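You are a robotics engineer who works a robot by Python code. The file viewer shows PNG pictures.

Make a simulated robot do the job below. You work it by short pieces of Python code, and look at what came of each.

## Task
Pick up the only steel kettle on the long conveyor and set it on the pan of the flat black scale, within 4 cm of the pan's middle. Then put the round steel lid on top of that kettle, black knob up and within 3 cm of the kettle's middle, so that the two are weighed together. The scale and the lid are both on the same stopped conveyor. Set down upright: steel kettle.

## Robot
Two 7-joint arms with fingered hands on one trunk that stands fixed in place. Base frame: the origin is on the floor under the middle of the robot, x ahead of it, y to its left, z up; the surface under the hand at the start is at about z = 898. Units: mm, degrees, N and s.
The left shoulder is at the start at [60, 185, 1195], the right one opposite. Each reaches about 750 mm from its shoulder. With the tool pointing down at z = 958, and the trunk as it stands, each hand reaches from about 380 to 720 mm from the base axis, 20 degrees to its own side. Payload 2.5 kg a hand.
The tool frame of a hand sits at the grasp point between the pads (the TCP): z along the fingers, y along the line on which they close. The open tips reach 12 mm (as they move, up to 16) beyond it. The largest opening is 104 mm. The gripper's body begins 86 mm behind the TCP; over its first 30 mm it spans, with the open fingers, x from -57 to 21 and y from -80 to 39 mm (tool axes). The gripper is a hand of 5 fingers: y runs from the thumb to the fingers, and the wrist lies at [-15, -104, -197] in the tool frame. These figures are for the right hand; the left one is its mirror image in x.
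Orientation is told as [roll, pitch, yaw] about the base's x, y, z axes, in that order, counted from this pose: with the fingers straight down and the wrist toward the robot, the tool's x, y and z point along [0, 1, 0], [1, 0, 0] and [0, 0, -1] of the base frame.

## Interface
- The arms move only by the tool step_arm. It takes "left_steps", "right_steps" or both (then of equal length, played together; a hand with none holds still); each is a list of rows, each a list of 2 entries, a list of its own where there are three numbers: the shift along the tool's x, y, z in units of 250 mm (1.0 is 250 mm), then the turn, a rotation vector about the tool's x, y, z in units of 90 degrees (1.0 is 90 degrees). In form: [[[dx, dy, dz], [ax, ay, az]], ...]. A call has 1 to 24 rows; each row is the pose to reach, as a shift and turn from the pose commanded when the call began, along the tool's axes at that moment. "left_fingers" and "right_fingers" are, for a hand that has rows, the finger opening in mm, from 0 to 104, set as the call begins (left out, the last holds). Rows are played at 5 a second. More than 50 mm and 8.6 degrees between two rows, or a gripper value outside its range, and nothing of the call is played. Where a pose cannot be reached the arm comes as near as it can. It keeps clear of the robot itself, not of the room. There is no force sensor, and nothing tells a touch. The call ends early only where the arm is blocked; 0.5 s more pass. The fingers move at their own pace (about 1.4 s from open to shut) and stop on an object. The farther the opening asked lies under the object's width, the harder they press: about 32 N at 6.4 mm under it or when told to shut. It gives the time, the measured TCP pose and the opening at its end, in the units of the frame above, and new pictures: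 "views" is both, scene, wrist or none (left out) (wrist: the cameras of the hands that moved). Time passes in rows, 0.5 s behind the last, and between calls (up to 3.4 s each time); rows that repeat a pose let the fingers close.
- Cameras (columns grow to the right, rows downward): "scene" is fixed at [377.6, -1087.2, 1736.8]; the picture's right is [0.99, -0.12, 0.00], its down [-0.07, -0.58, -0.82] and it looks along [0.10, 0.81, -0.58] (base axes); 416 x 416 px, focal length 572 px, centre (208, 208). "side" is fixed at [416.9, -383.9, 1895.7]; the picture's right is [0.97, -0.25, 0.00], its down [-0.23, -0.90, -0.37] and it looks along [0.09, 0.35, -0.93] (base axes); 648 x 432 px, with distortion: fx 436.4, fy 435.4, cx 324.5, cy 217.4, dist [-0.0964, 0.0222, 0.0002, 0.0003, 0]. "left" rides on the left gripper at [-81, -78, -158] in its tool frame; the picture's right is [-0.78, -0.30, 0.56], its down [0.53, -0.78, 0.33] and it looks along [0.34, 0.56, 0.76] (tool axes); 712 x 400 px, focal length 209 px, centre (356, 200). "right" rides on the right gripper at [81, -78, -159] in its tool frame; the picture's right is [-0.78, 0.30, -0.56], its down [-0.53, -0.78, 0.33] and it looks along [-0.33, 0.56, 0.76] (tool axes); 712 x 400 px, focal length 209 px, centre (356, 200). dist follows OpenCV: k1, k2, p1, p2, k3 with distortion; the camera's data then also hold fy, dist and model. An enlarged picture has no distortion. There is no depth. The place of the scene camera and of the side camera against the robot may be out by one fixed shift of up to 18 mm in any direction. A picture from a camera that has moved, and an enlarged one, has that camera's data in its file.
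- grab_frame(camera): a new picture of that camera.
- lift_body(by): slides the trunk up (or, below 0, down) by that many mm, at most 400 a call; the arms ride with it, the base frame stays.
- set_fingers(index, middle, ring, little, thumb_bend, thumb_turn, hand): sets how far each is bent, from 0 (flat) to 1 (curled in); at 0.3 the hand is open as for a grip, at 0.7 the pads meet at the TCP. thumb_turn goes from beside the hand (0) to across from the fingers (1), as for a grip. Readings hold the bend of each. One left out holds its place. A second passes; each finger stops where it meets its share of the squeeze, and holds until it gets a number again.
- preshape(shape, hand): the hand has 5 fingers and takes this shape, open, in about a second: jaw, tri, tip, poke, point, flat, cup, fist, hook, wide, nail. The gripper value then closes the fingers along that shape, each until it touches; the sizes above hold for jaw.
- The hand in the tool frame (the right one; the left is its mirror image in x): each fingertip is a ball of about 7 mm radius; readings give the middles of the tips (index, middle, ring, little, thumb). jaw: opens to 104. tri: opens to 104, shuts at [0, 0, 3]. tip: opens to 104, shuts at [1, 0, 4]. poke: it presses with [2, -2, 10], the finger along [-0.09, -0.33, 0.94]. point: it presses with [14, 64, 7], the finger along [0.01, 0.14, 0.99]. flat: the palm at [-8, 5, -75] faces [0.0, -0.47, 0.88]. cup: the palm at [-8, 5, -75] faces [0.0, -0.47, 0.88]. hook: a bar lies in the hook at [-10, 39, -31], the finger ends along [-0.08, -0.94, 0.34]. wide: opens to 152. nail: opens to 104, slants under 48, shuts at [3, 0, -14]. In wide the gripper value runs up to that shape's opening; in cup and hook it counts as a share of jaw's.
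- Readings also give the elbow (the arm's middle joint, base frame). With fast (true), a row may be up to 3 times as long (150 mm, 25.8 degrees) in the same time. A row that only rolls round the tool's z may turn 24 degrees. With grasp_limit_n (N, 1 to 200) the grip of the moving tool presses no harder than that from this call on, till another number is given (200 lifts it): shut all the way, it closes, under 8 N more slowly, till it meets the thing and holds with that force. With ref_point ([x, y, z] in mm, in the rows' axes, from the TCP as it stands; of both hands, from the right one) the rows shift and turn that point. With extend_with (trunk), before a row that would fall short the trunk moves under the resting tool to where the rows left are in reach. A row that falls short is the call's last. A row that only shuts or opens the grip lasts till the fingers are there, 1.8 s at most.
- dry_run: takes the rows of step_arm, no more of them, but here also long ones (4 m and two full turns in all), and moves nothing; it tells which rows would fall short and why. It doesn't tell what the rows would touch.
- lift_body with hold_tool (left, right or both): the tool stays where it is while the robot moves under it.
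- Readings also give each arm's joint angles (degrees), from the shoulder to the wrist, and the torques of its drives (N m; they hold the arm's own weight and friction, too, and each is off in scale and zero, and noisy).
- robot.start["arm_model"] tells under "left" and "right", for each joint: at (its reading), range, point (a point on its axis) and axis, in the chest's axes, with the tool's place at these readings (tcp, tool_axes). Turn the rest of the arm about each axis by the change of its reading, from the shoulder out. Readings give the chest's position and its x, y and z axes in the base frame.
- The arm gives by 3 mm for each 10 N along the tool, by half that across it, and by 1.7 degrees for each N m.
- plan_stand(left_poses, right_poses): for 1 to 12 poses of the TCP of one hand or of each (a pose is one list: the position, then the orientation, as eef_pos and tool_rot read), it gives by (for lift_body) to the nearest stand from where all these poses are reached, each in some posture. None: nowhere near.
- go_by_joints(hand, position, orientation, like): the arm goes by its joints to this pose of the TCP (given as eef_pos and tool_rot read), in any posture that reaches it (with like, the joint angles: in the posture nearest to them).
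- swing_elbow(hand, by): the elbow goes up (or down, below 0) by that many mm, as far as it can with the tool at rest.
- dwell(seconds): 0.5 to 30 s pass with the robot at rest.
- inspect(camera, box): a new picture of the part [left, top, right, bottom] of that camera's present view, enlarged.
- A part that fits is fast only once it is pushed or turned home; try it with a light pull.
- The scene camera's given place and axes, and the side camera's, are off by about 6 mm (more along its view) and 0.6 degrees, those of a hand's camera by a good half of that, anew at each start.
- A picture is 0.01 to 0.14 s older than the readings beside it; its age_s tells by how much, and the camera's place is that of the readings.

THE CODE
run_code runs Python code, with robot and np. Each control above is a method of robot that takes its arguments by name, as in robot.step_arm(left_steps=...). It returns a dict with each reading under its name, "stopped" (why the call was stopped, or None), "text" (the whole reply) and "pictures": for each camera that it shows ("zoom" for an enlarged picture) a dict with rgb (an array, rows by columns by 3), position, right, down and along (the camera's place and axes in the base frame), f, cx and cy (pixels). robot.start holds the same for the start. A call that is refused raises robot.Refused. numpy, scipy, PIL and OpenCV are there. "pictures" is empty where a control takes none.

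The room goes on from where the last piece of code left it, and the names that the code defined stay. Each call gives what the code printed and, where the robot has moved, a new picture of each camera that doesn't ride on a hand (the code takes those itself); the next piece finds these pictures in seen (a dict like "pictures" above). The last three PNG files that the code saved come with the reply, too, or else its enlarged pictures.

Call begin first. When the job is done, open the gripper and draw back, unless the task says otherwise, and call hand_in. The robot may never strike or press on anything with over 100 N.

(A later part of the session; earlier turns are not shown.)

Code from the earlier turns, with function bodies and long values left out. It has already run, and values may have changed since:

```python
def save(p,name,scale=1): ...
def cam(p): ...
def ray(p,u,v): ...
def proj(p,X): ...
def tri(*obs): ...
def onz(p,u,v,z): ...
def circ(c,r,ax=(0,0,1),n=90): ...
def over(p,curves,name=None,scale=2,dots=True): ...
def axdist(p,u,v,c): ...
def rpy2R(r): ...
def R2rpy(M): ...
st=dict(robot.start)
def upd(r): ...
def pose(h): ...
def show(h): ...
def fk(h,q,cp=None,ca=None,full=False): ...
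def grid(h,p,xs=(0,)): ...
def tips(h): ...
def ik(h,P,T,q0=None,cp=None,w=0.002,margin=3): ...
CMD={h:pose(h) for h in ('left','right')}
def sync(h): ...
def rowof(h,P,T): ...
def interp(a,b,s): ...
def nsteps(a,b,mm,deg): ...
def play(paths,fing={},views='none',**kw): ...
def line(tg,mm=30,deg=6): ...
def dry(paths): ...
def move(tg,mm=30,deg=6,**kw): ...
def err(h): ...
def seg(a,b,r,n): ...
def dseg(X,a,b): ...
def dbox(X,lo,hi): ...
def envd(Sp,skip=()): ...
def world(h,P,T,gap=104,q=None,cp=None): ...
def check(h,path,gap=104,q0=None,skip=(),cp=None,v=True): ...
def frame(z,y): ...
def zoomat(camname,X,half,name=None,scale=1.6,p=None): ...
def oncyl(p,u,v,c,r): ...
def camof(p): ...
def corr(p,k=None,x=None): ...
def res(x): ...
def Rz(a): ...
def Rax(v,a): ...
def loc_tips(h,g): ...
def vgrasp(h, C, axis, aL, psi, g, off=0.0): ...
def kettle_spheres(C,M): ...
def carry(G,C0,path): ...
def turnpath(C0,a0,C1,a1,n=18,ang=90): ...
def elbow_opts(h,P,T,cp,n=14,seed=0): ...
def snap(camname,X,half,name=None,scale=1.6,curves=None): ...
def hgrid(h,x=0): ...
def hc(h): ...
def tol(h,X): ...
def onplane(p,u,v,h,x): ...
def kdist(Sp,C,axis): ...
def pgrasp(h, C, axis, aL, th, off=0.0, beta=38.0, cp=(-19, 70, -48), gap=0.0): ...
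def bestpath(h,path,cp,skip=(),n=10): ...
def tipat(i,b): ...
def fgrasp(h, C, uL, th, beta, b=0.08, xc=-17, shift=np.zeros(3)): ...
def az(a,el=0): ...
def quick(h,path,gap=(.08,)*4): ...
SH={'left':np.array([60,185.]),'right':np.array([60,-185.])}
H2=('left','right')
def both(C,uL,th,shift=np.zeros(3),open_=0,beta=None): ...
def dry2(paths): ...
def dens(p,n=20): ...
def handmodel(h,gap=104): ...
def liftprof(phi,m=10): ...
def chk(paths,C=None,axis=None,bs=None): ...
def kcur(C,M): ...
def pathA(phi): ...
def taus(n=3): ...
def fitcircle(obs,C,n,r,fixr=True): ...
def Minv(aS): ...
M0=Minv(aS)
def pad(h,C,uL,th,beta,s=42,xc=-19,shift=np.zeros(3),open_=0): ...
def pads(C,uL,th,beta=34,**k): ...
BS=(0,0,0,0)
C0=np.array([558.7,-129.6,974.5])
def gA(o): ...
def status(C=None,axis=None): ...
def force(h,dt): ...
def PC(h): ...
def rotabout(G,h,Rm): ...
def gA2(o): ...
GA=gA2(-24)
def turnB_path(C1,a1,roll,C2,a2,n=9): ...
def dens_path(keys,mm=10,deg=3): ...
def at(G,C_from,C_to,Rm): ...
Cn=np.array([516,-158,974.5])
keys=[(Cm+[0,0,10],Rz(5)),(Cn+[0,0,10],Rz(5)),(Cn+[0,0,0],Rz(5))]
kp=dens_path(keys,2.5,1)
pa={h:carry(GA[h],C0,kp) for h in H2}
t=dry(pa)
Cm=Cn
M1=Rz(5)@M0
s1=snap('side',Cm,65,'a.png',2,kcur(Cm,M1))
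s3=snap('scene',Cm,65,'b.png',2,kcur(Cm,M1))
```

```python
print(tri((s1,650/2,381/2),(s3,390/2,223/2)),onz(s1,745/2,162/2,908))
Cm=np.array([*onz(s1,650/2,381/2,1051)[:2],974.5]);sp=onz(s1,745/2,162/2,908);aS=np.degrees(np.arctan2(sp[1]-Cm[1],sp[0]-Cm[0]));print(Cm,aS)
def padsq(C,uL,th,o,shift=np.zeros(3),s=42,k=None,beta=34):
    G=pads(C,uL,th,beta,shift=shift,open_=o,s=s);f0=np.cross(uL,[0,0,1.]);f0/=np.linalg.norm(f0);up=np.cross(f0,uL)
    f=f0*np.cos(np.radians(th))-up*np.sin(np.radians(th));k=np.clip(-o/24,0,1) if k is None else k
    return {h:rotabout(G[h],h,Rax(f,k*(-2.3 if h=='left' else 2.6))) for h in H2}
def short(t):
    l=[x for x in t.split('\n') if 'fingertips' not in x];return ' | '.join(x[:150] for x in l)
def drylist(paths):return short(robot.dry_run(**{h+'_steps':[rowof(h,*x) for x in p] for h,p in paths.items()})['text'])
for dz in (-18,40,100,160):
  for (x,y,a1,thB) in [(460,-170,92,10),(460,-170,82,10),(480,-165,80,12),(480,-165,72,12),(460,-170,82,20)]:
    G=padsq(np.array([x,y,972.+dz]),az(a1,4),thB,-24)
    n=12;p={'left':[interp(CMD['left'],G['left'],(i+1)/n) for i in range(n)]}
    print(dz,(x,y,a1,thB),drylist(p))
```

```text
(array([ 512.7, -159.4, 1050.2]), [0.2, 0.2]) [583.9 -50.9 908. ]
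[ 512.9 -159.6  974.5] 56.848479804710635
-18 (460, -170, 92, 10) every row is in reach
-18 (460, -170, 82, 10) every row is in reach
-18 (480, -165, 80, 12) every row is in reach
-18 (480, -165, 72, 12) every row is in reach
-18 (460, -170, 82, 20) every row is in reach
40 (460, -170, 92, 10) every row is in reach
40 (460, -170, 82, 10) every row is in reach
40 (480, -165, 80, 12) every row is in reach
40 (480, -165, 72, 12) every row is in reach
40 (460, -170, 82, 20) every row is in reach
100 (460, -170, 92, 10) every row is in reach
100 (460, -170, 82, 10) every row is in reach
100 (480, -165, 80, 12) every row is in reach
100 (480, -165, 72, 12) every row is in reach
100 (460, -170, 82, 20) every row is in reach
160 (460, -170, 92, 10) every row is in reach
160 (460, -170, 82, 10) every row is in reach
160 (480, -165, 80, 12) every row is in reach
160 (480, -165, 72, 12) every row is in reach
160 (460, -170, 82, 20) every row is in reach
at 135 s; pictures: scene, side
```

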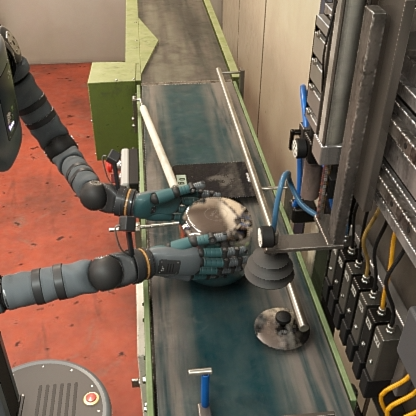

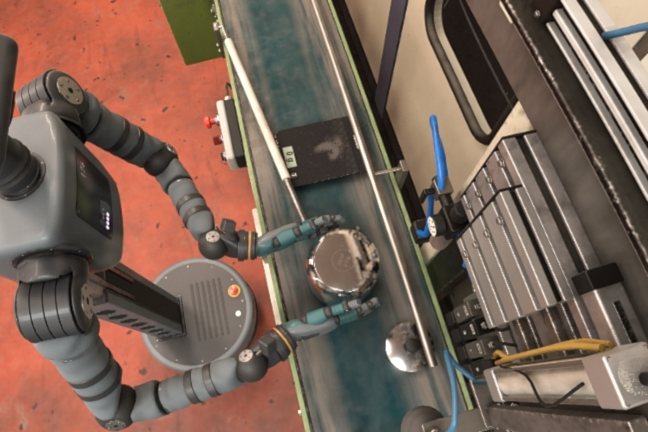

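```python
aA=88.5;SHA=np.array([0,0,6.]);thA=5
def pathA(phi,C1,a1):
    s=np.clip(phi/80,0,1);xy=Cm[:2]*(1-s)+C1[:2]*s
    return np.array([*xy,898+liftprof(phi,8)]),Rz((a1-aA)*s)@Rax(az(aA),phi)
for aA_,C1,a1 in [(88.5,np.array([462,-168,972.]),88),(92,np.array([472,-168,972.]),88),(95,np.array([482,-168,972.]),88),(88.5,np.array([462,-168,972.]),82)]:
    aA=aA_;G=padsq(Cm,az(aA),thA,-24,SHA,s=43)
    kp=[(Cm,np.eye(3))]+[pathA(a,C1,a1) for a in np.arange(0,91,5)]+[(C1,pathA(90,C1,a1)[1])]
    pa={h:carry(G[h],Cm,kp) for h in H2};print(aA,C1,a1,drylist(pa))
aA=88.5;C1=np.array([462,-168,972.]);a1=88
G=padsq(Cm,az(aA),thA,-24,SHA,s=43);Gr=pads(Cm,az(aA),thA,37,shift=SHA,s=43);Go=pads(Cm,az(aA),thA,34,shift=SHA,s=43,open_=14)
kp=[(Cm,np.eye(3))]+[pathA(a,C1,a1) for a in np.arange(0,91,10)]+[(C1,pathA(90,C1,a1)[1])]
for h in H2:
    q=np.array(st[h+'_joint angles'])
    for x,y,z in zip(carry(G[h],Cm,kp),carry(Gr[h],Cm,kp),carry(Go[h],Cm,kp)):
        q,e=ik(h,*x,q);print(h,q.round(),round(e,1),quick(h,[y],BS)[0],quick(h,[z],BS)[0])
M1=Minv(aS);ks_=kettle_spheres(Cm,M1)
for G_ in (Gr,Go):
    w=world('left',*G_['left'],BS);print('spout',(np.linalg.norm(w[:,None,:3]-ks_[None,:,:3],axis=2)-w[:,None,3]-ks_[None,:,3]).min().round(1),'body',kdist(w,Cm,np.array([0,0,-1.])).round(1).min())
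```

```text
88.5 [ 462. -168.  972.] 88 every row is in reach
92 [ 472. -168.  972.] 88 left hand would fall short: row 1, 2 (row 1: joint 7 at its end (1 is at the shoulder); short by 8.0 mm and 1.0 degrees; another posture of the arm re
95 [ 482. -168.  972.] 88 left hand would fall short: row 1, 2, 3, 21 (row 1: the arm would meet the robot's body; short by 13.0 mm and 2.0 degrees; no clear posture reaches th
88.5 [ 462. -168.  972.] 82 every row is in reach
left [  2. -13. -42.  81. -83. -23. 169.] 0.0 (10, 'post') (0, 'rod')
left [  2. -14. -41.  83. -80. -22. 164.] 0.0 (17, 'rod') (5, 'nearrail')
left [  3. -15. -42.  92. -46. -34. 134.] 0.0 (25, 'nearrail') (14, 'nearrail')
left [  8. -16. -43.  98. -31. -51. 124.] 0.0 (31, 'nearrail') (21, 'nearrail')
left [ 13. -20. -41.  99. -22. -66. 120.] 0.0 (34, 'nearrail') (25, 'nearrail')
left [ 22. -20. -40.  97. -12. -80. 124.] 0.0 (39, 'nearrail') (31, 'nearrail')
left [ 32. -20. -39.  92.  -2. -90. 128.] 0.0 (41, 'nearrail') (34, 'nearrail')
left [ 40. -20. -36.  84.   9. -95. 132.] 0.0 (36, 'nearrail') (28, 'nearrail')
left [ 48. -20. -35.  74.  19. -98. 135.] 0.0 (32, 'nearrail') (22, 'nearrail')
left [ 56. -20. -34.  60.  30. -98. 136.] 0.0 (28, 'nearrail') (18, 'nearrail')
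left [ 69. -20. -44.  35.  52. -90. 134.] 0.0 (24, 'nearrail') (13, 'nearrail')
left [ 69. -20. -45.  34.  52. -89. 134.] 0.0 (24, 'nearrail') (12, 'nearrail')
right [-14.  23.  -7. 107.  80.  -6.  34.] 0.0 (39, 'belt') (39, 'belt')
right [-15.  19.  -3. 109.  74. -11.  38.] 0.0 (47, 'belt') (47, 'belt')
right [-12.   5.  10. 118.  47. -39.  58.] 0.0 (57, 'belt') (57, 'belt')
right [ -6.   3.  12. 124.  36. -59.  71.] 0.0 (67, 'belt') (67, 'belt')
right [  2.   4.  12. 127.  31. -77.  82.] 0.0 (77, 'belt') (77, 'belt')
right [ 11.   7.  11. 125.  29. -92.  89.] 0.0 (82, 'belt') (81, 'belt')
right [  20.    8.    9.  120.   29. -105.   95.] 0.0 (81, 'belt') (80, 'belt')
right [  27.   13.    5.  112.   34. -112.  103.] 0.0 (78, 'belt') (77, 'belt')
right [  34.   24.   -7.  103.   47. -111.  115.] 0.0 (69, 'belt') (68, 'belt')
right [  41.   28.  -15.   92.   55. -112.  119.] 0.0 (58, 'belt') (57, 'belt')
right [  49.   28.  -23.   76.   61. -112.  119.] 0.0 (45, 'belt') (44, 'belt')
right [  49.   28.  -24.   76.   60. -111.  118.] 0.0 (36, 'belt') (35, 'belt')
spout 9.3 body -3.3
spout 18.7 body 11.3
at 135 s; pictures: scene, side
```

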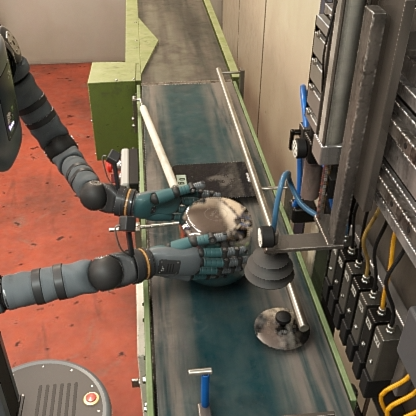

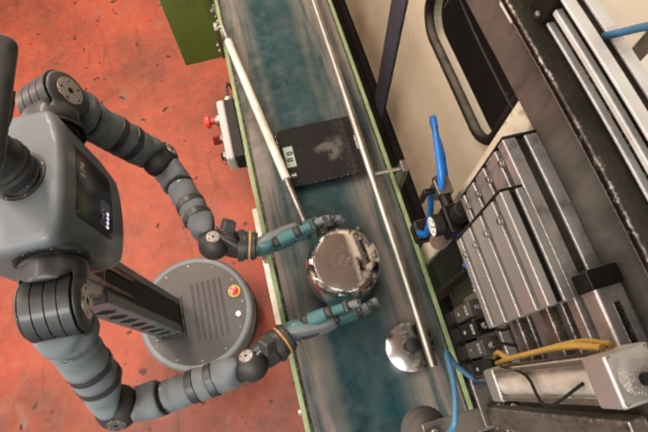

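```python
print('belt edge',[onz(s1,u/2,v/2,898).tolist() for u,v in [(133,100),(210,440),(275,760)]],'side',[onz(s1,u/2,v/2,903).tolist() for u,v in [(118,100),(195,440),(262,760),(92,100)]])
for h in H2:upd(robot.preshape(shape='flat',hand=h))
for thA,hz_,C1,a1 in [(9,14,np.array([455,-168,972.]),93),(9,14,np.array([465,-168,972.]),93),(8,16,np.array([455,-172,972.]),93),(10,16,np.array([455,-172,972.]),95)]:
    SHA=np.array([0,0,hz_*1.]);G=padsq(Cm,az(aA),thA,-24,SHA,s=43);Gr=pads(Cm,az(aA),thA,37,shift=SHA,s=43);Go=pads(Cm,az(aA),thA,34,shift=SHA,s=43,open_=10)
    kp=[(Cm,np.eye(3))]+[pathA(a,C1,a1) for a in np.arange(0,91,5)]+[(C1,pathA(90,C1,a1)[1])]
    pa={h:carry(G[h],Cm,kp) for h in H2};print(thA,hz_,C1,a1,drylist(pa))
    for h in H2:
        d,W=quick(h,carry(Gr[h],Cm,kp),BS);print('  ',h,d,quick(h,carry(Go[h],Cm,[kp[0],kp[-1]]),BS)[0],'reach',np.linalg.norm(quick(h,pa[h][-1:],BS)[1][0]-[*SH[h],1275]).round())
    k=kdist(world('left',*Gr['left'],BS),Cm,np.array([0,0,-1.]));print('   fingers',[k[i*8:i*8+8].min().round(1) for i in range(4)],'thumb',k[32:39].min().round(1),'palm',k[39:54].min().round(1))
for thB in (10,14,18):
  for a1 in (93,97):
    C1=np.array([455,-170,972.]);G=padsq(C1,az(a1,4),thB,-24);Gr=pads(C1,az(a1,4),thB,37)
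    print(thB,a1,drylist({h:[interp(CMD[h],G[h],(i+1)/12) for i in range(12)] for h in H2}))
    k=kdist(world('left',*Gr['left'],BS),C1,-az(a1-90));print('   fingers',[k[i*8:i*8+8].min().round(1) for i in range(4)],'thumb',k[32:39].min().round(1),'palm',k[39:54].min().round(1))
```

```text
belt edge [[373.2, 31.1, 898.0], [374.3, -102.0, 898.0], [372.8, -216.2, 898.0]] side [[368.1, 30.3, 903.0], [369.5, -102.1, 903.0], [368.8, -216.0, 903.0], [358.9, 32.7, 903.0]]
9 14 [ 455. -168.  972.] 93 every row is in reach
   left (19, 'nearrail') (9, 'nearrail') reach 520.0
   right (35, 'belt') (35, 'belt') reach 463.0
   fingers [np.float64(-2.1), np.float64(1.4), np.float64(1.1), np.float64(-1.7)] thumb -2.4 palm 22.3
9 14 [ 465. -168.  972.] 93 left hand would fall short: row 21 (row 21: the arm would meet the robot's body; short by 9.0 mm and 1.0 degrees; the last pose is in reach with the t
   left (19, 'nearrail') (9, 'nearrail') reach 529.0
   right (31, 'reg') (35, 'belt') reach 473.0
   fingers [np.float64(-2.1), np.float64(1.4), np.float64(1.1), np.float64(-1.7)] thumb -2.4 palm 22.3
8 16 [ 455. -172.  972.] 93 every row is in reach
   left (20, 'nearrail') (10, 'nearrail') reach 520.0
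   right (35, 'belt') (35, 'belt') reach 462.0
   fingers [np.float64(-2.1), np.float64(1.4), np.float64(1.1), np.float64(-1.8)] thumb -1.3 palm 22.7
10 16 [ 455. -172.  972.] 95 every row is in reach
   left (20, 'nearrail') (10, 'nearrail') reach 524.0
   right (32, 'reg') (35, 'belt') reach 472.0
   fingers [np.float64(-2.1), np.float64(1.4), np.float64(1.1), np.float64(-1.7)] thumb -1.4 palm 21.9
10 93 every row is in reach
   fingers [np.float64(3.0), np.float64(1.3), np.float64(0.2), np.float64(-2.9)] thumb 3.4 palm 4.0
10 97 every row is in reach
   fingers [np.float64(3.0), np.float64(1.3), np.float64(0.2), np.float64(-2.9)] thumb 3.4 palm 4.0
14 93 every row is in reach
   fingers [np.float64(2.6), np.float64(1.4), np.float64(0.2), np.float64(-3.7)] thumb 4.7 palm 4.2
14 97 every row is in reach
   fingers [np.float64(2.6), np.float64(1.4), np.float64(0.2), np.float64(-3.7)] thumb 4.7 palm 4.2
18 93 every row is in reach
   fingers [np.float64(2.0), np.float64(1.4), np.float64(0.4), np.float64(-4.2)] thumb 6.3 palm 4.6
18 97 every row is in reach
   fingers [np.float64(2.0), np.float64(1.4), np.float64(0.4), np.float64(-4.2)] thumb 6.3 palm 4.6
at 137 s; pictures: scene, side
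```

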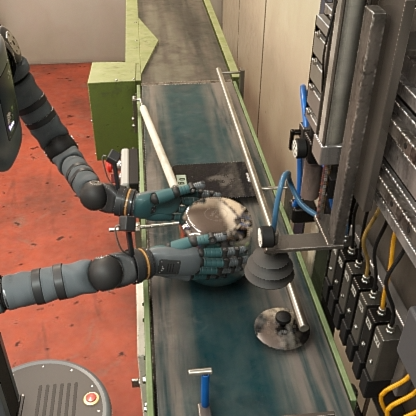

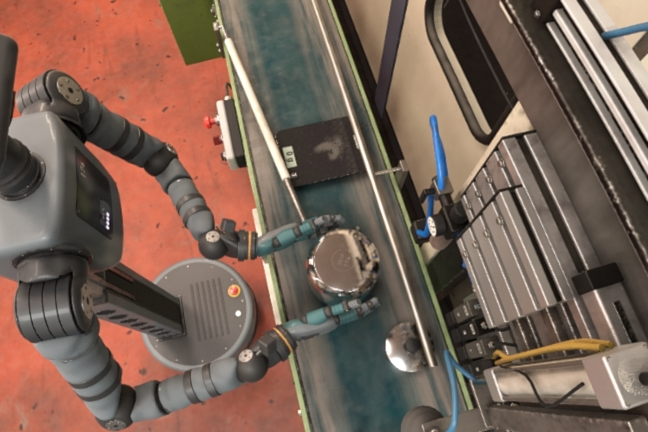

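```python
thA=8;SHA=np.array([0,0,16.]);C1=np.array([455,-170,972.]);a1=93
pa=line(padsq(Cm,az(aA),thA,9,SHA,s=43),mm=6,deg=1.5);chk(pa,Cm,[0,0,-1]);t=dry(pa);assert t.startswith('every row');play(pa)
move(padsq(Cm,az(aA),thA,5,SHA,s=43),mm=3);t0_=taus();status()
move(padsq(Cm,az(aA),thA,-10,SHA,s=43),mm=2,deg=.5);status()
GA=padsq(Cm,az(aA),thA,-24,SHA,s=43);move(GA,mm=2,deg=.5);t=taus(2);print([force(h,t[h]-t0_[h]) for h in H2]);status()
kp=[(Cm+[0,0,z],np.eye(3)) for z in (3,6)]+[pathA(a,C1,a1) for a in np.arange(0,30.1,2)]
pa={h:carry(GA[h],Cm,kp) for h in H2};t=dry(pa);print(short(t));assert t.startswith('every row')
play(pa);status();show('left');show('right')
Ck,Rk=kp[-1];Ck=Ck-[0,0,2]
s1=snap('side',Ck,70,'a.png',1.8,kcur(Ck,Rk@M1));s3=snap('scene',Ck,70,'b.png',2,kcur(Ck,Rk@M1))
```

```text
left ikerr 0.0 q [ 21.   7. -66.  92. -53. -47. 169.] [('nearrail', 11), ('rod', 15), ('post', 25), ('belt', 49)]
   kettle 6.8
right ikerr 0.0 q [-15.  22.   3. 110.  69. -17.  45.] [('belt', 49), ('side', 73), ('lid', 73), ('farrail', 82)]
   kettle 6.8
 l defl [ 0.9 -1.6 -0.4] rot [-0.1 -0.1 -0.3] m [-79.2 -80.4 -79.1 -75.5] x [-11.1  11.2  33.6  53.6] bend [0.01, 0.0, 0.0, 0.0, 0.32]
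 r defl [-0.5  0.8 -1.5] rot [-0.4  0.1 -0.2] m [-77.6 -81.2 -78.3 -70.8] x [ 13.  -11.2 -32.9 -53.5] bend [0.0, 0.0, 0.0, 0.03, 0.7]
 l defl [ 0.9  5.5 -0.1] rot [ 0.8 -0.1  1. ] m [-81.  -80.4 -80.  -77.9] x [-12.1  11.2  32.9  55. ] bend [0.0, 0.0, 0.0, 0.0, 0.32]
 r defl [ 0.2 -3.9 -0.3] rot [-0.8 -0.1 -0.7] m [-79.8 -81.2 -80.4 -78.9] x [ 11.7 -11.2 -32.6 -55.4] bend [0.0, 0.0, 0.0, 0.0, 0.7]
[array([ -1.9, -26.7,  -2.3]), array([-2.6, 25.8,  1.9])]
 l defl [ 2.1 19.  -1.6] rot [ 2.8 -0.3  3.1] m [-78.  -78.5 -79.3 -75.6] x [-12.1  11.3  33.2  54.8] bend [0.0, 0.01, 0.0, 0.0, 0.32]
 r defl [ -3.5 -19.4  -0.9] rot [-2.9  0.1 -3. ] m [-75.9 -81.2 -77.9 -77.4] x [ 12.4 -11.2 -32.8 -55.5] bend [0.02, 0.0, 0.01, 0.0, 0.7]
every row is in reach
 l defl [ 3.8 19.8 -1.8] rot [3.8 0.2 1.1] m [-80.7 -80.9 -80.  -75.6] x [-12.9  11.2  33.5  54.8] bend [0.0, 0.0, 0.0, 0.0, 0.32]
 r defl [ -1.3 -20.7   1.3] rot [-4.2  0.  -1.6] m [-79.3 -80.5 -80.1 -75.4] x [ 11.9 -11.2 -32.7 -55.2] bend [0.0, 0.0, 0.0, 0.0, 0.7]
left pos [480.2, -163.5, 1058.7] rot [-64.6, 29.5, 44.2] gap 0.1 bend [0.0, 0.0, 0.0, 0.0, 0.32, 0.0] 
  q [42.6, -0.8, -65.8, 99.9, -2.3, -82.6, 154.7] tau [9.68, -17.28, 0.15, 10.51, 1.8, 6.59, 0.45] elbow [246.9, 164.1, 1083.7] stopped None chest [3.5, -2.3, 1275.1]
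right pos [475.7, -164.0, 1061.5] rot [64.6, 29.2, -44.5] gap 0.2 bend [0.0, 0.0, 0.0, 0.0, 0.7, 0.0] 
  q [4.4, 18.4, 7.0, 127.1, 33.3, -78.4, 92.8] tau [6.87, -6.44, -7.86, 7.88, 5.53, 2.17, 0.83] elbow [98.8, -272.3, 1021.5] stopped None chest [3.5, -2.3, 1275.1]
at 150 s; pictures: scene, side, a.png, b.png
```

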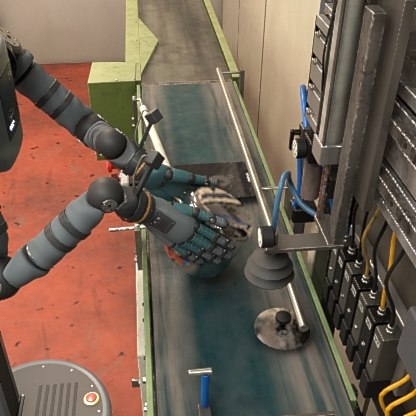

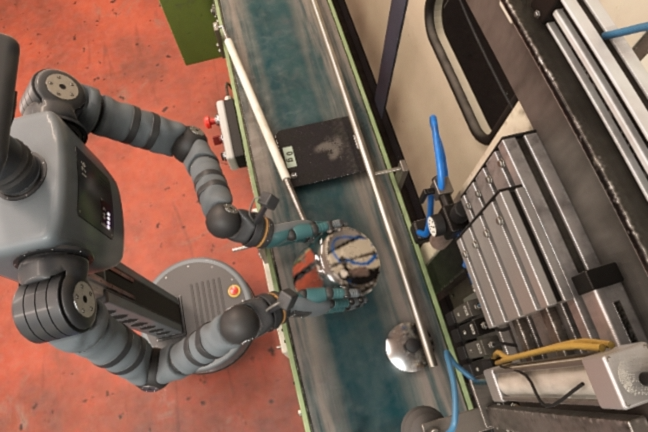

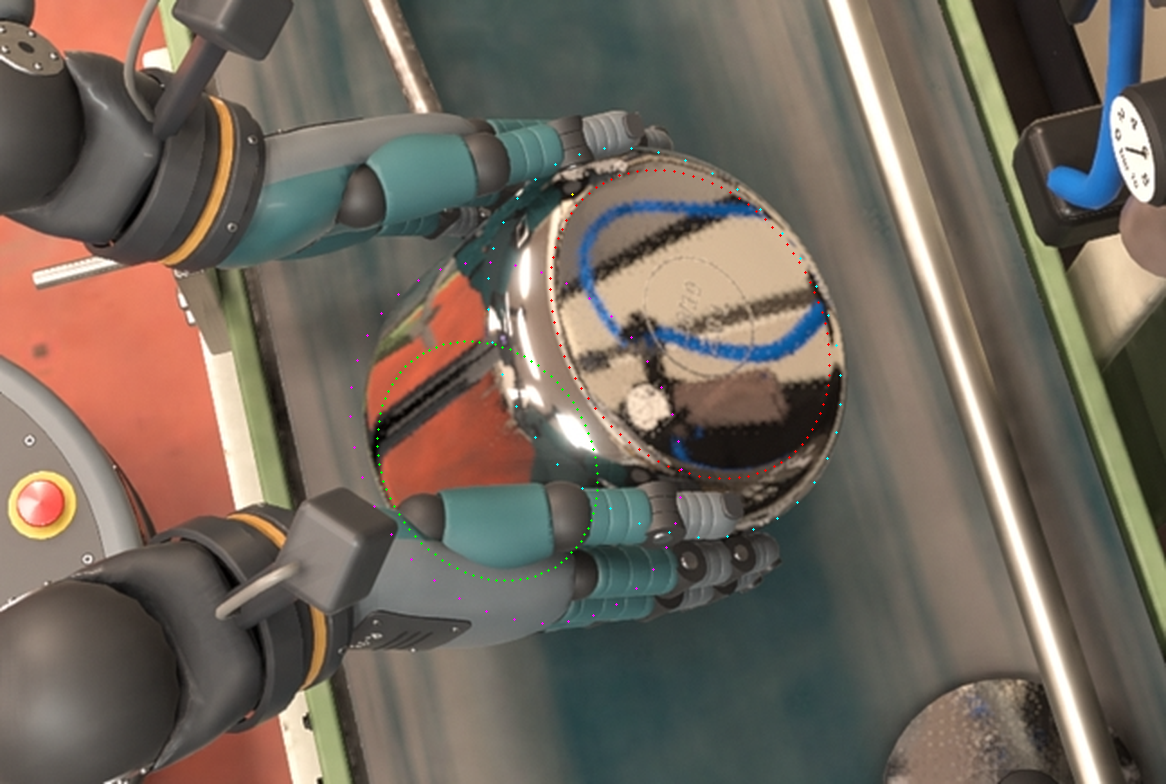

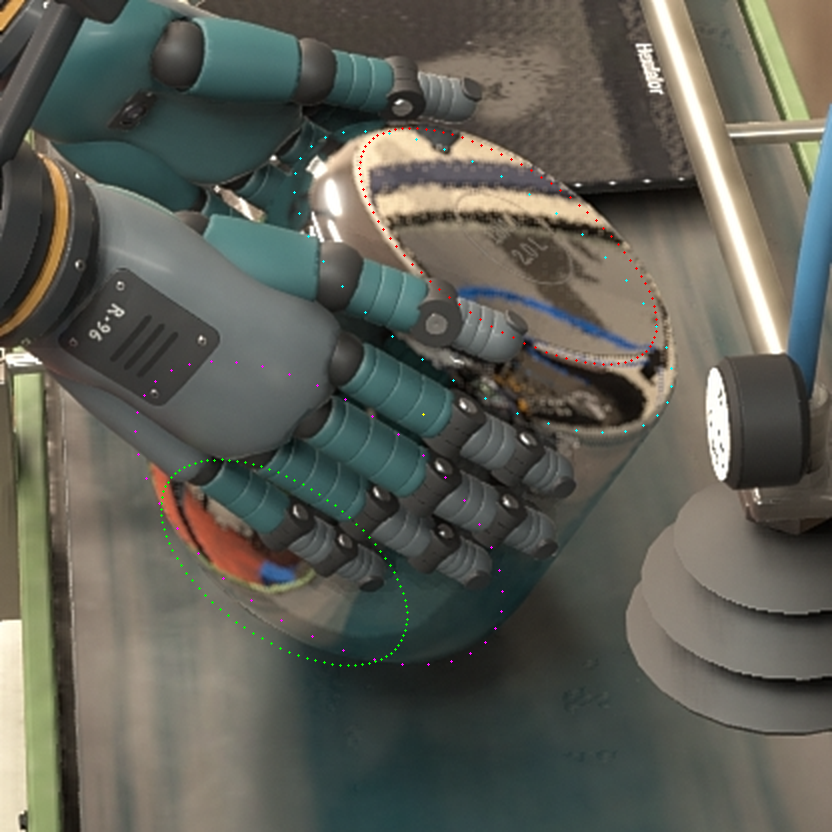

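```python
kp=[pathA(a,C1,a1) for a in np.arange(32,66.1,2)]
pa={h:carry(GA[h],Cm,kp) for h in H2};t=dry(pa);print(short(t));assert t.startswith('every row')
play(pa);status();show('left');show('right')
Ck,Rk=kp[-1];Ck=Ck-[0,0,2]
s1=snap('side',Ck,70,'a.png',1.8,kcur(Ck,Rk@M1));s3=snap('scene',Ck,70,'b.png',2,kcur(Ck,Rk@M1))
kp=[pathA(a,C1,a1) for a in np.arange(68,90.1,2)];kp+=[(C1+[0,0,z],kp[-1][1]) for z in (6,3,0)]
pa={h:carry(GA[h],Cm,kp) for h in H2};t=dry(pa);print(short(t))
```

```text
every row is in reach
 l defl [ 5.6 20.4 -2.5] rot [ 3.9 -0.1 -1.2] m [-80.5 -80.9 -79.4 -76.8] x [-11.2  11.2  32.9  55.9] bend [0.0, 0.0, 0.0, 0.0, 0.32]
 r defl [  2.2 -19.3   2.2] rot [-4.1  0.2  0.8] m [-78.6 -80.5 -79.9 -75.4] x [ 12.2 -11.2 -33.8 -55.2] bend [0.0, 0.0, 0.0, 0.0, 0.7]
left pos [492.1, -166.9, 1053.7] rot [-25.8, 49.7, 72.0] gap 0.1 bend [0.0, 0.0, 0.0, 0.0, 0.32, 0.0] 
  q [74.2, -0.9, -75.1, 76.3, 59.1, -80.7, 163.2] tau [12.99, -14.31, 10.16, 7.73, 1.52, 6.66, 0.82] elbow [319.5, 161.3, 1204.5] stopped None chest [6.4, -2.3, 1276.6]
right pos [488.6, -166.7, 1058.1] rot [24.8, 49.8, -69.1] gap 96.2 bend [0.0, 0.0, 0.0, 0.0, 0.7, 0.0] 
  q [37.8, 32.2, -13.4, 101.5, 54.1, -107.9, 113.3] tau [8.6, -12.04, -0.63, 6.63, 4.58, 3.7, 1.0] elbow [217.2, -324.9, 1105.2] stopped None chest [6.4, -2.3, 1276.6]
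every row is in reach
at 154 s; pictures: scene, side, a.png, b.png
```

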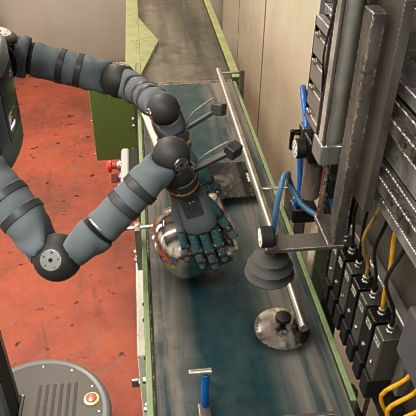

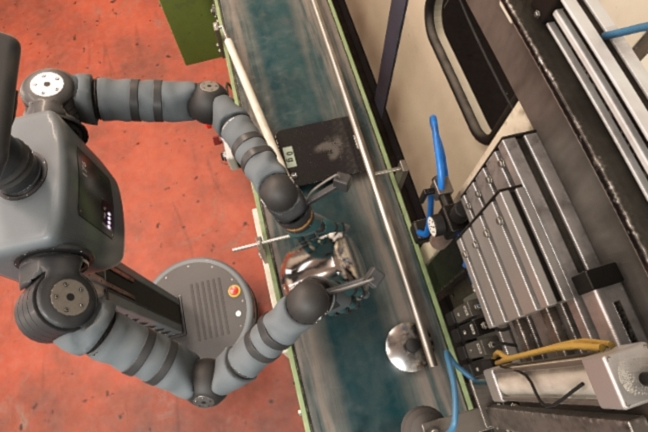

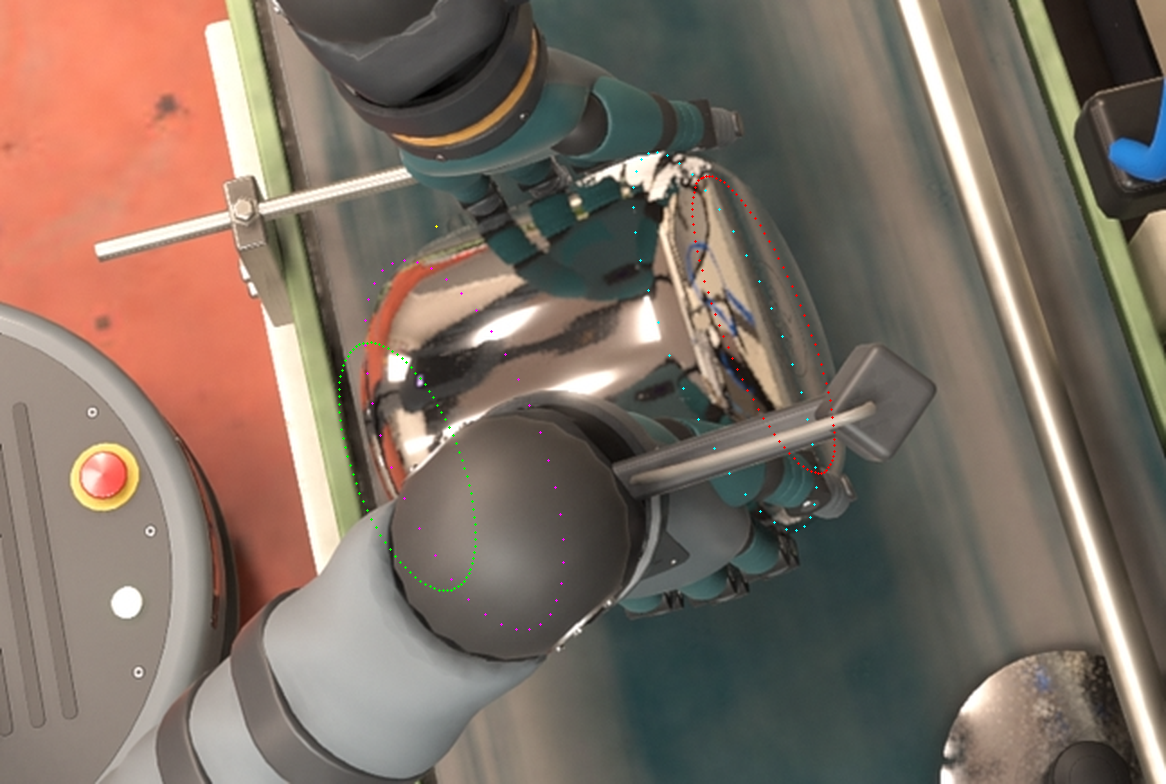

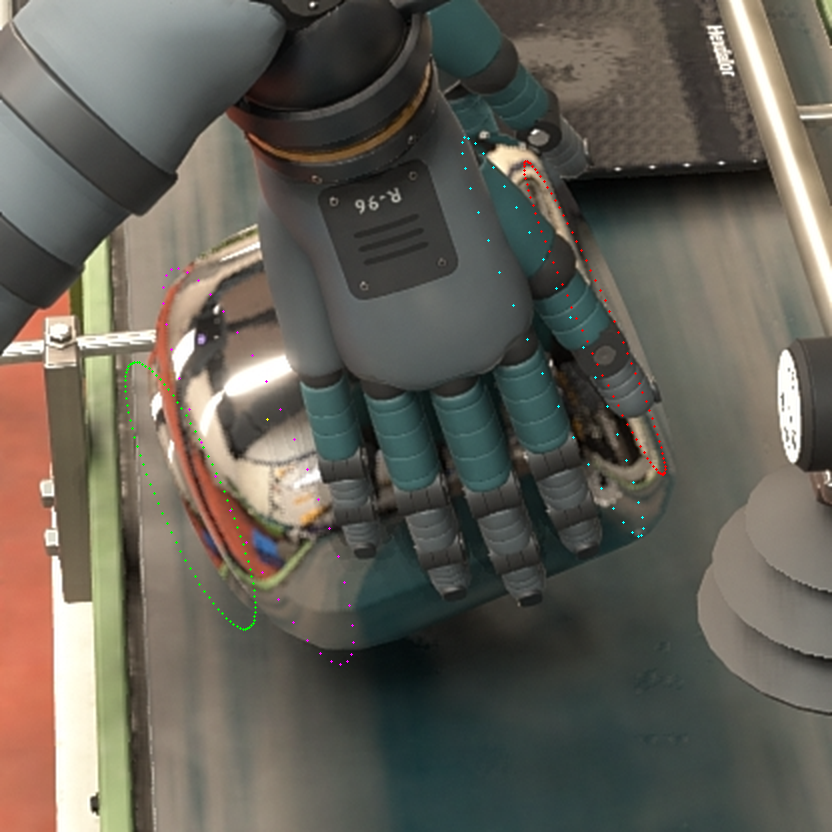

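```python
play({h:pa[h][:-2] for h in H2});status();show('left');show('right')
R90=kp[-1][1];Ck=C1+[3,0,5]
s1=snap('side',Ck,70,'a.png',1.8,kcur(Ck,R90@M1));s3=snap('scene',Ck,70,'b.png',2,kcur(Ck,R90@M1));s2=snap('left',Ck,110,'c.png',1.8,kcur(Ck,R90@M1))
```

```text
l defl [ 6.5 19.  -0.9] rot [ 3.  -0.3 -2.6] m [-77.7 -80.9 -80.5 -78.6] x [-10.3  11.2  32.5  55.4] bend [0.02, 0.0, 0.0, 0.0, 0.32]
 r defl [  1.5 -18.4   3.2] rot [-3.1  0.2  2. ] m [-79.  -80.5 -77.8 -74.4] x [ 11.7 -11.2 -33.2 -54.4] bend [0.0, 0.0, 0.01, 0.0, 0.7]
left pos [503.2, -168.7, 1018.0] rot [12.2, 52.0, 102.8] gap 96.2 bend [0.02, 0.0, 0.0, 0.0, 0.32, 0.0] 
  q [81.2, -14.4, -83.5, 32.1, 93.9, -80.2, 138.7] tau [13.33, -11.87, 9.77, 6.07, 4.31, 5.27, 1.0] elbow [315.0, 99.6, 1238.5] stopped None chest [6.8, -2.5, 1277.0]
right pos [497.8, -166.7, 1021.6] rot [-13.4, 51.7, -98.7] gap 96.2 bend [0.0, 0.0, 0.01, 0.0, 0.7, 0.0] 
  q [60.1, 34.0, -43.2, 68.1, 73.3, -106.8, 113.3] tau [10.02, -14.61, 3.79, 6.56, 4.87, 2.69, 1.04] elbow [267.9, -322.7, 1172.1] stopped None chest [6.8, -2.5, 1277.0]
at 158 s; pictures: scene, side, a.png, b.png, c.png
```

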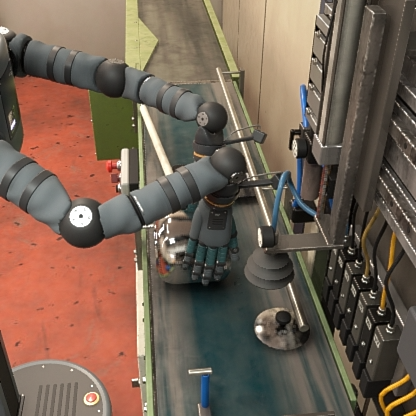

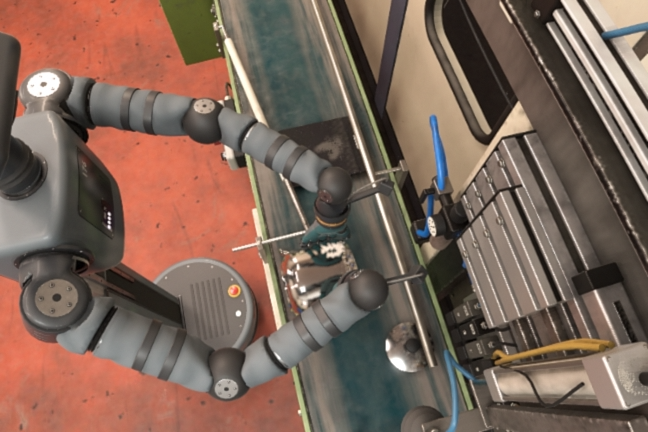

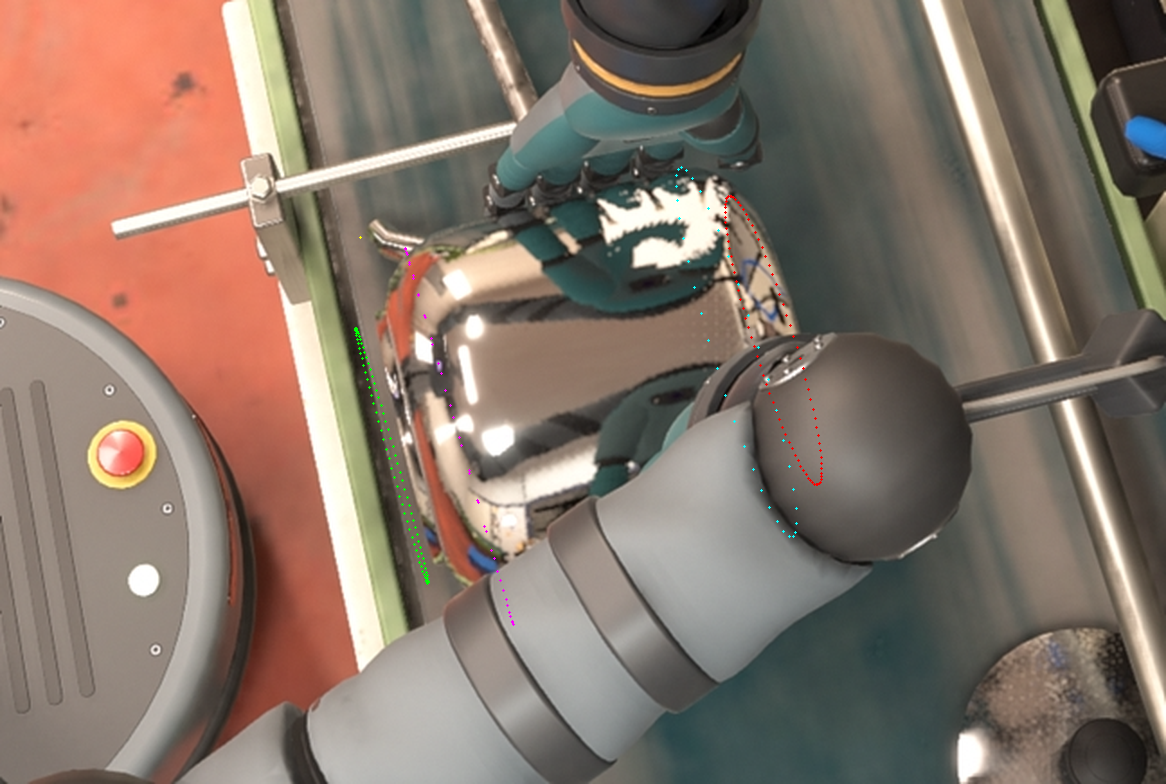

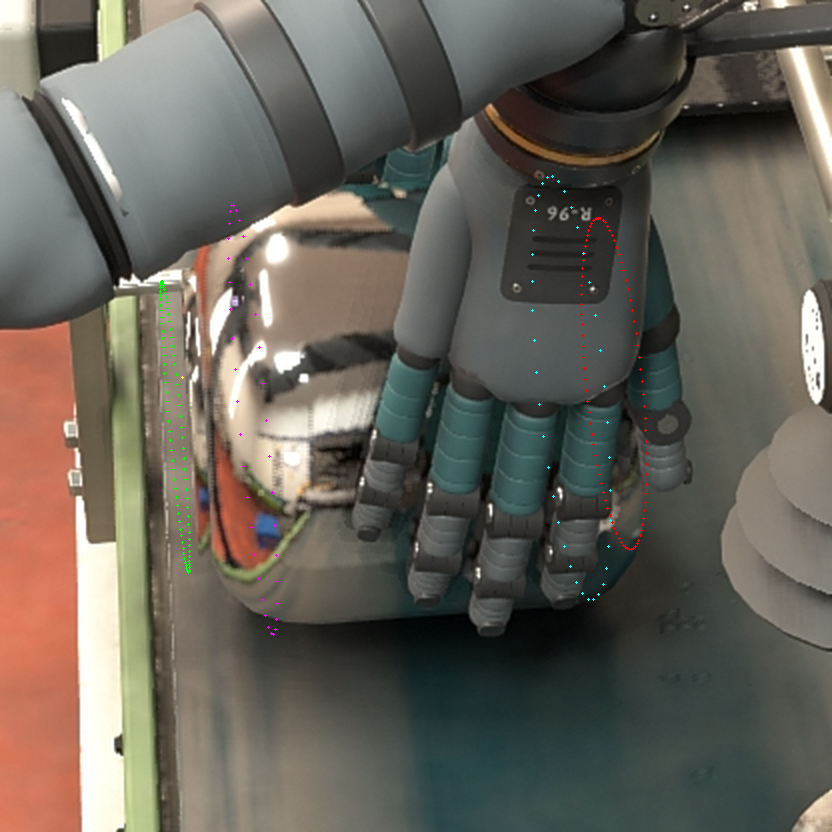

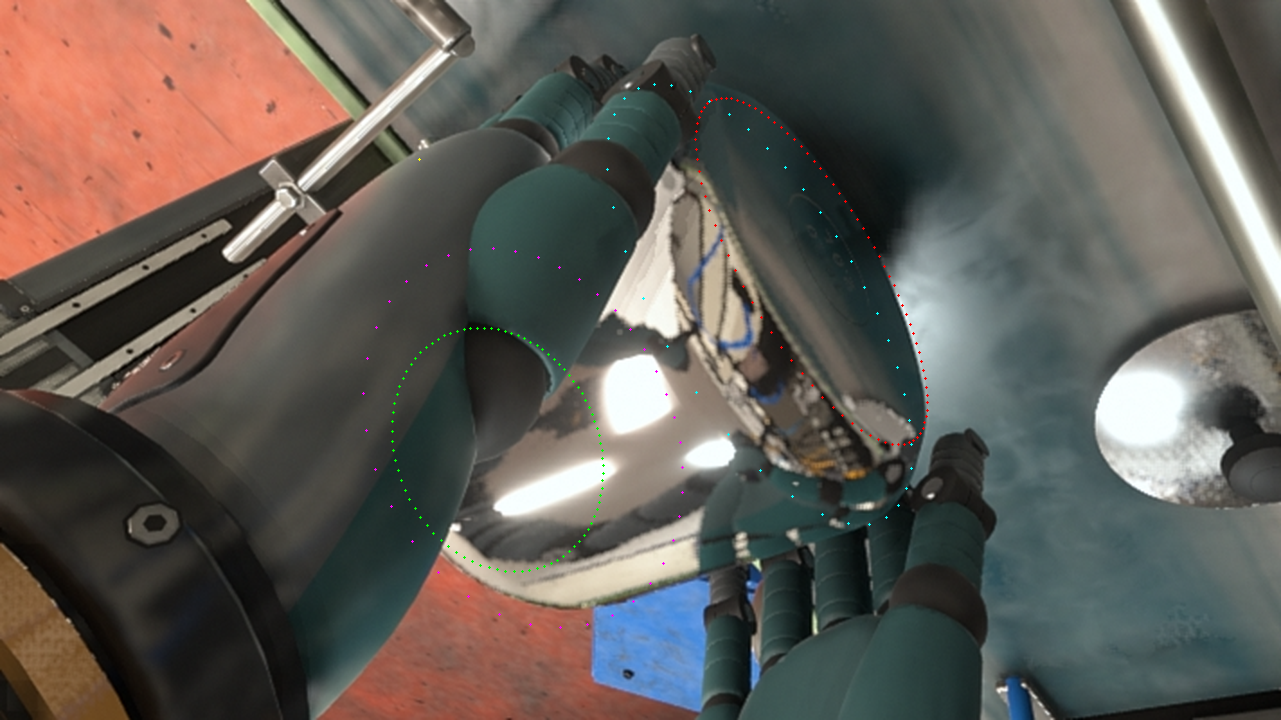

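```python
print('stain',tri((s3,682/2,622/2),(s2,1180/1.8,625/1.8)),tri((s3,700/2,775/2),(s2,1180/1.8,625/1.8)))
tb=taus(3);status()
for z in (4,2):
    move(at(GA,Cm,C1+[0,0,z],R90),mm=1);t=taus(2);print(z,[force(h,t[h]-tb[h]) for h in H2]);status()
zb1=snap('scene',[520,-230,900],35,'a.png',2);zb2=snap('left',[560,-260,900],50,'b.png',1.8);zb3=snap('right',[520,-230,900],70,'c.png',1.8)
```

```text
stain (array([ 552. , -317.5, 1003.5]), [18.1, 18.1]) (array([ 549.7, -357.1,  977.4]), [15.6, 15.6])
 l defl [ 6.5 20.8 -2.9] rot [ 3.2 -0.2 -2.7] m [-78.7 -80.9 -78.7 -79.2] x [-11.8  11.2  32.5  55.1] bend [0.0, 0.0, 0.01, 0.0, 0.32]
 r defl [  1.4 -18.9   3.1] rot [-3.3  0.1  1.8] m [-76.  -80.5 -80.2 -74.7] x [ 12.1 -11.2 -31.6 -54.3] bend [0.02, 0.0, 0.0, 0.02, 0.7]
4 [array([-0.5,  1.2,  0.4]), array([-0.1, -0.5, -0.4])]
 l defl [ 5.5 19.6 -1.5] rot [ 3.1 -0.2 -2.6] m [-78.7 -80.9 -79.5 -77.8] x [-11.8  11.2  33.3  55. ] bend [0.0, 0.0, 0.0, 0.0, 0.32]
 r defl [  2.8 -19.7   2.2] rot [-3.1  0.3  1.9] m [-77.2 -80.3 -81.8 -75. ] x [ 11.  -10.4 -33.4 -55.9] bend [0.01, 0.0, 0.0, 0.0, 0.7]
2 [array([-0.5,  0.2, -1.2]), array([ 0.8,  0.3, -2.6])]
 l defl [ 6.9 21.3  0.4] rot [ 3.5 -0.1 -2.2] m [-79.6 -80.9 -76.2 -75.3] x [-12.7  11.2  31.5  55.3] bend [0.0, 0.0, 0.02, 0.0, 0.32]
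 r defl [  2.4 -19.7   3. ] rot [-3.4  0.3  1.7] m [-77.9 -80.4 -76.9 -74.7] x [ 11.7 -10.4 -32.7 -55. ] bend [0.01, 0.0, 0.01, 0.0, 0.7]
at 163 s; pictures: scene, side, a.png, b.png, c.png
```

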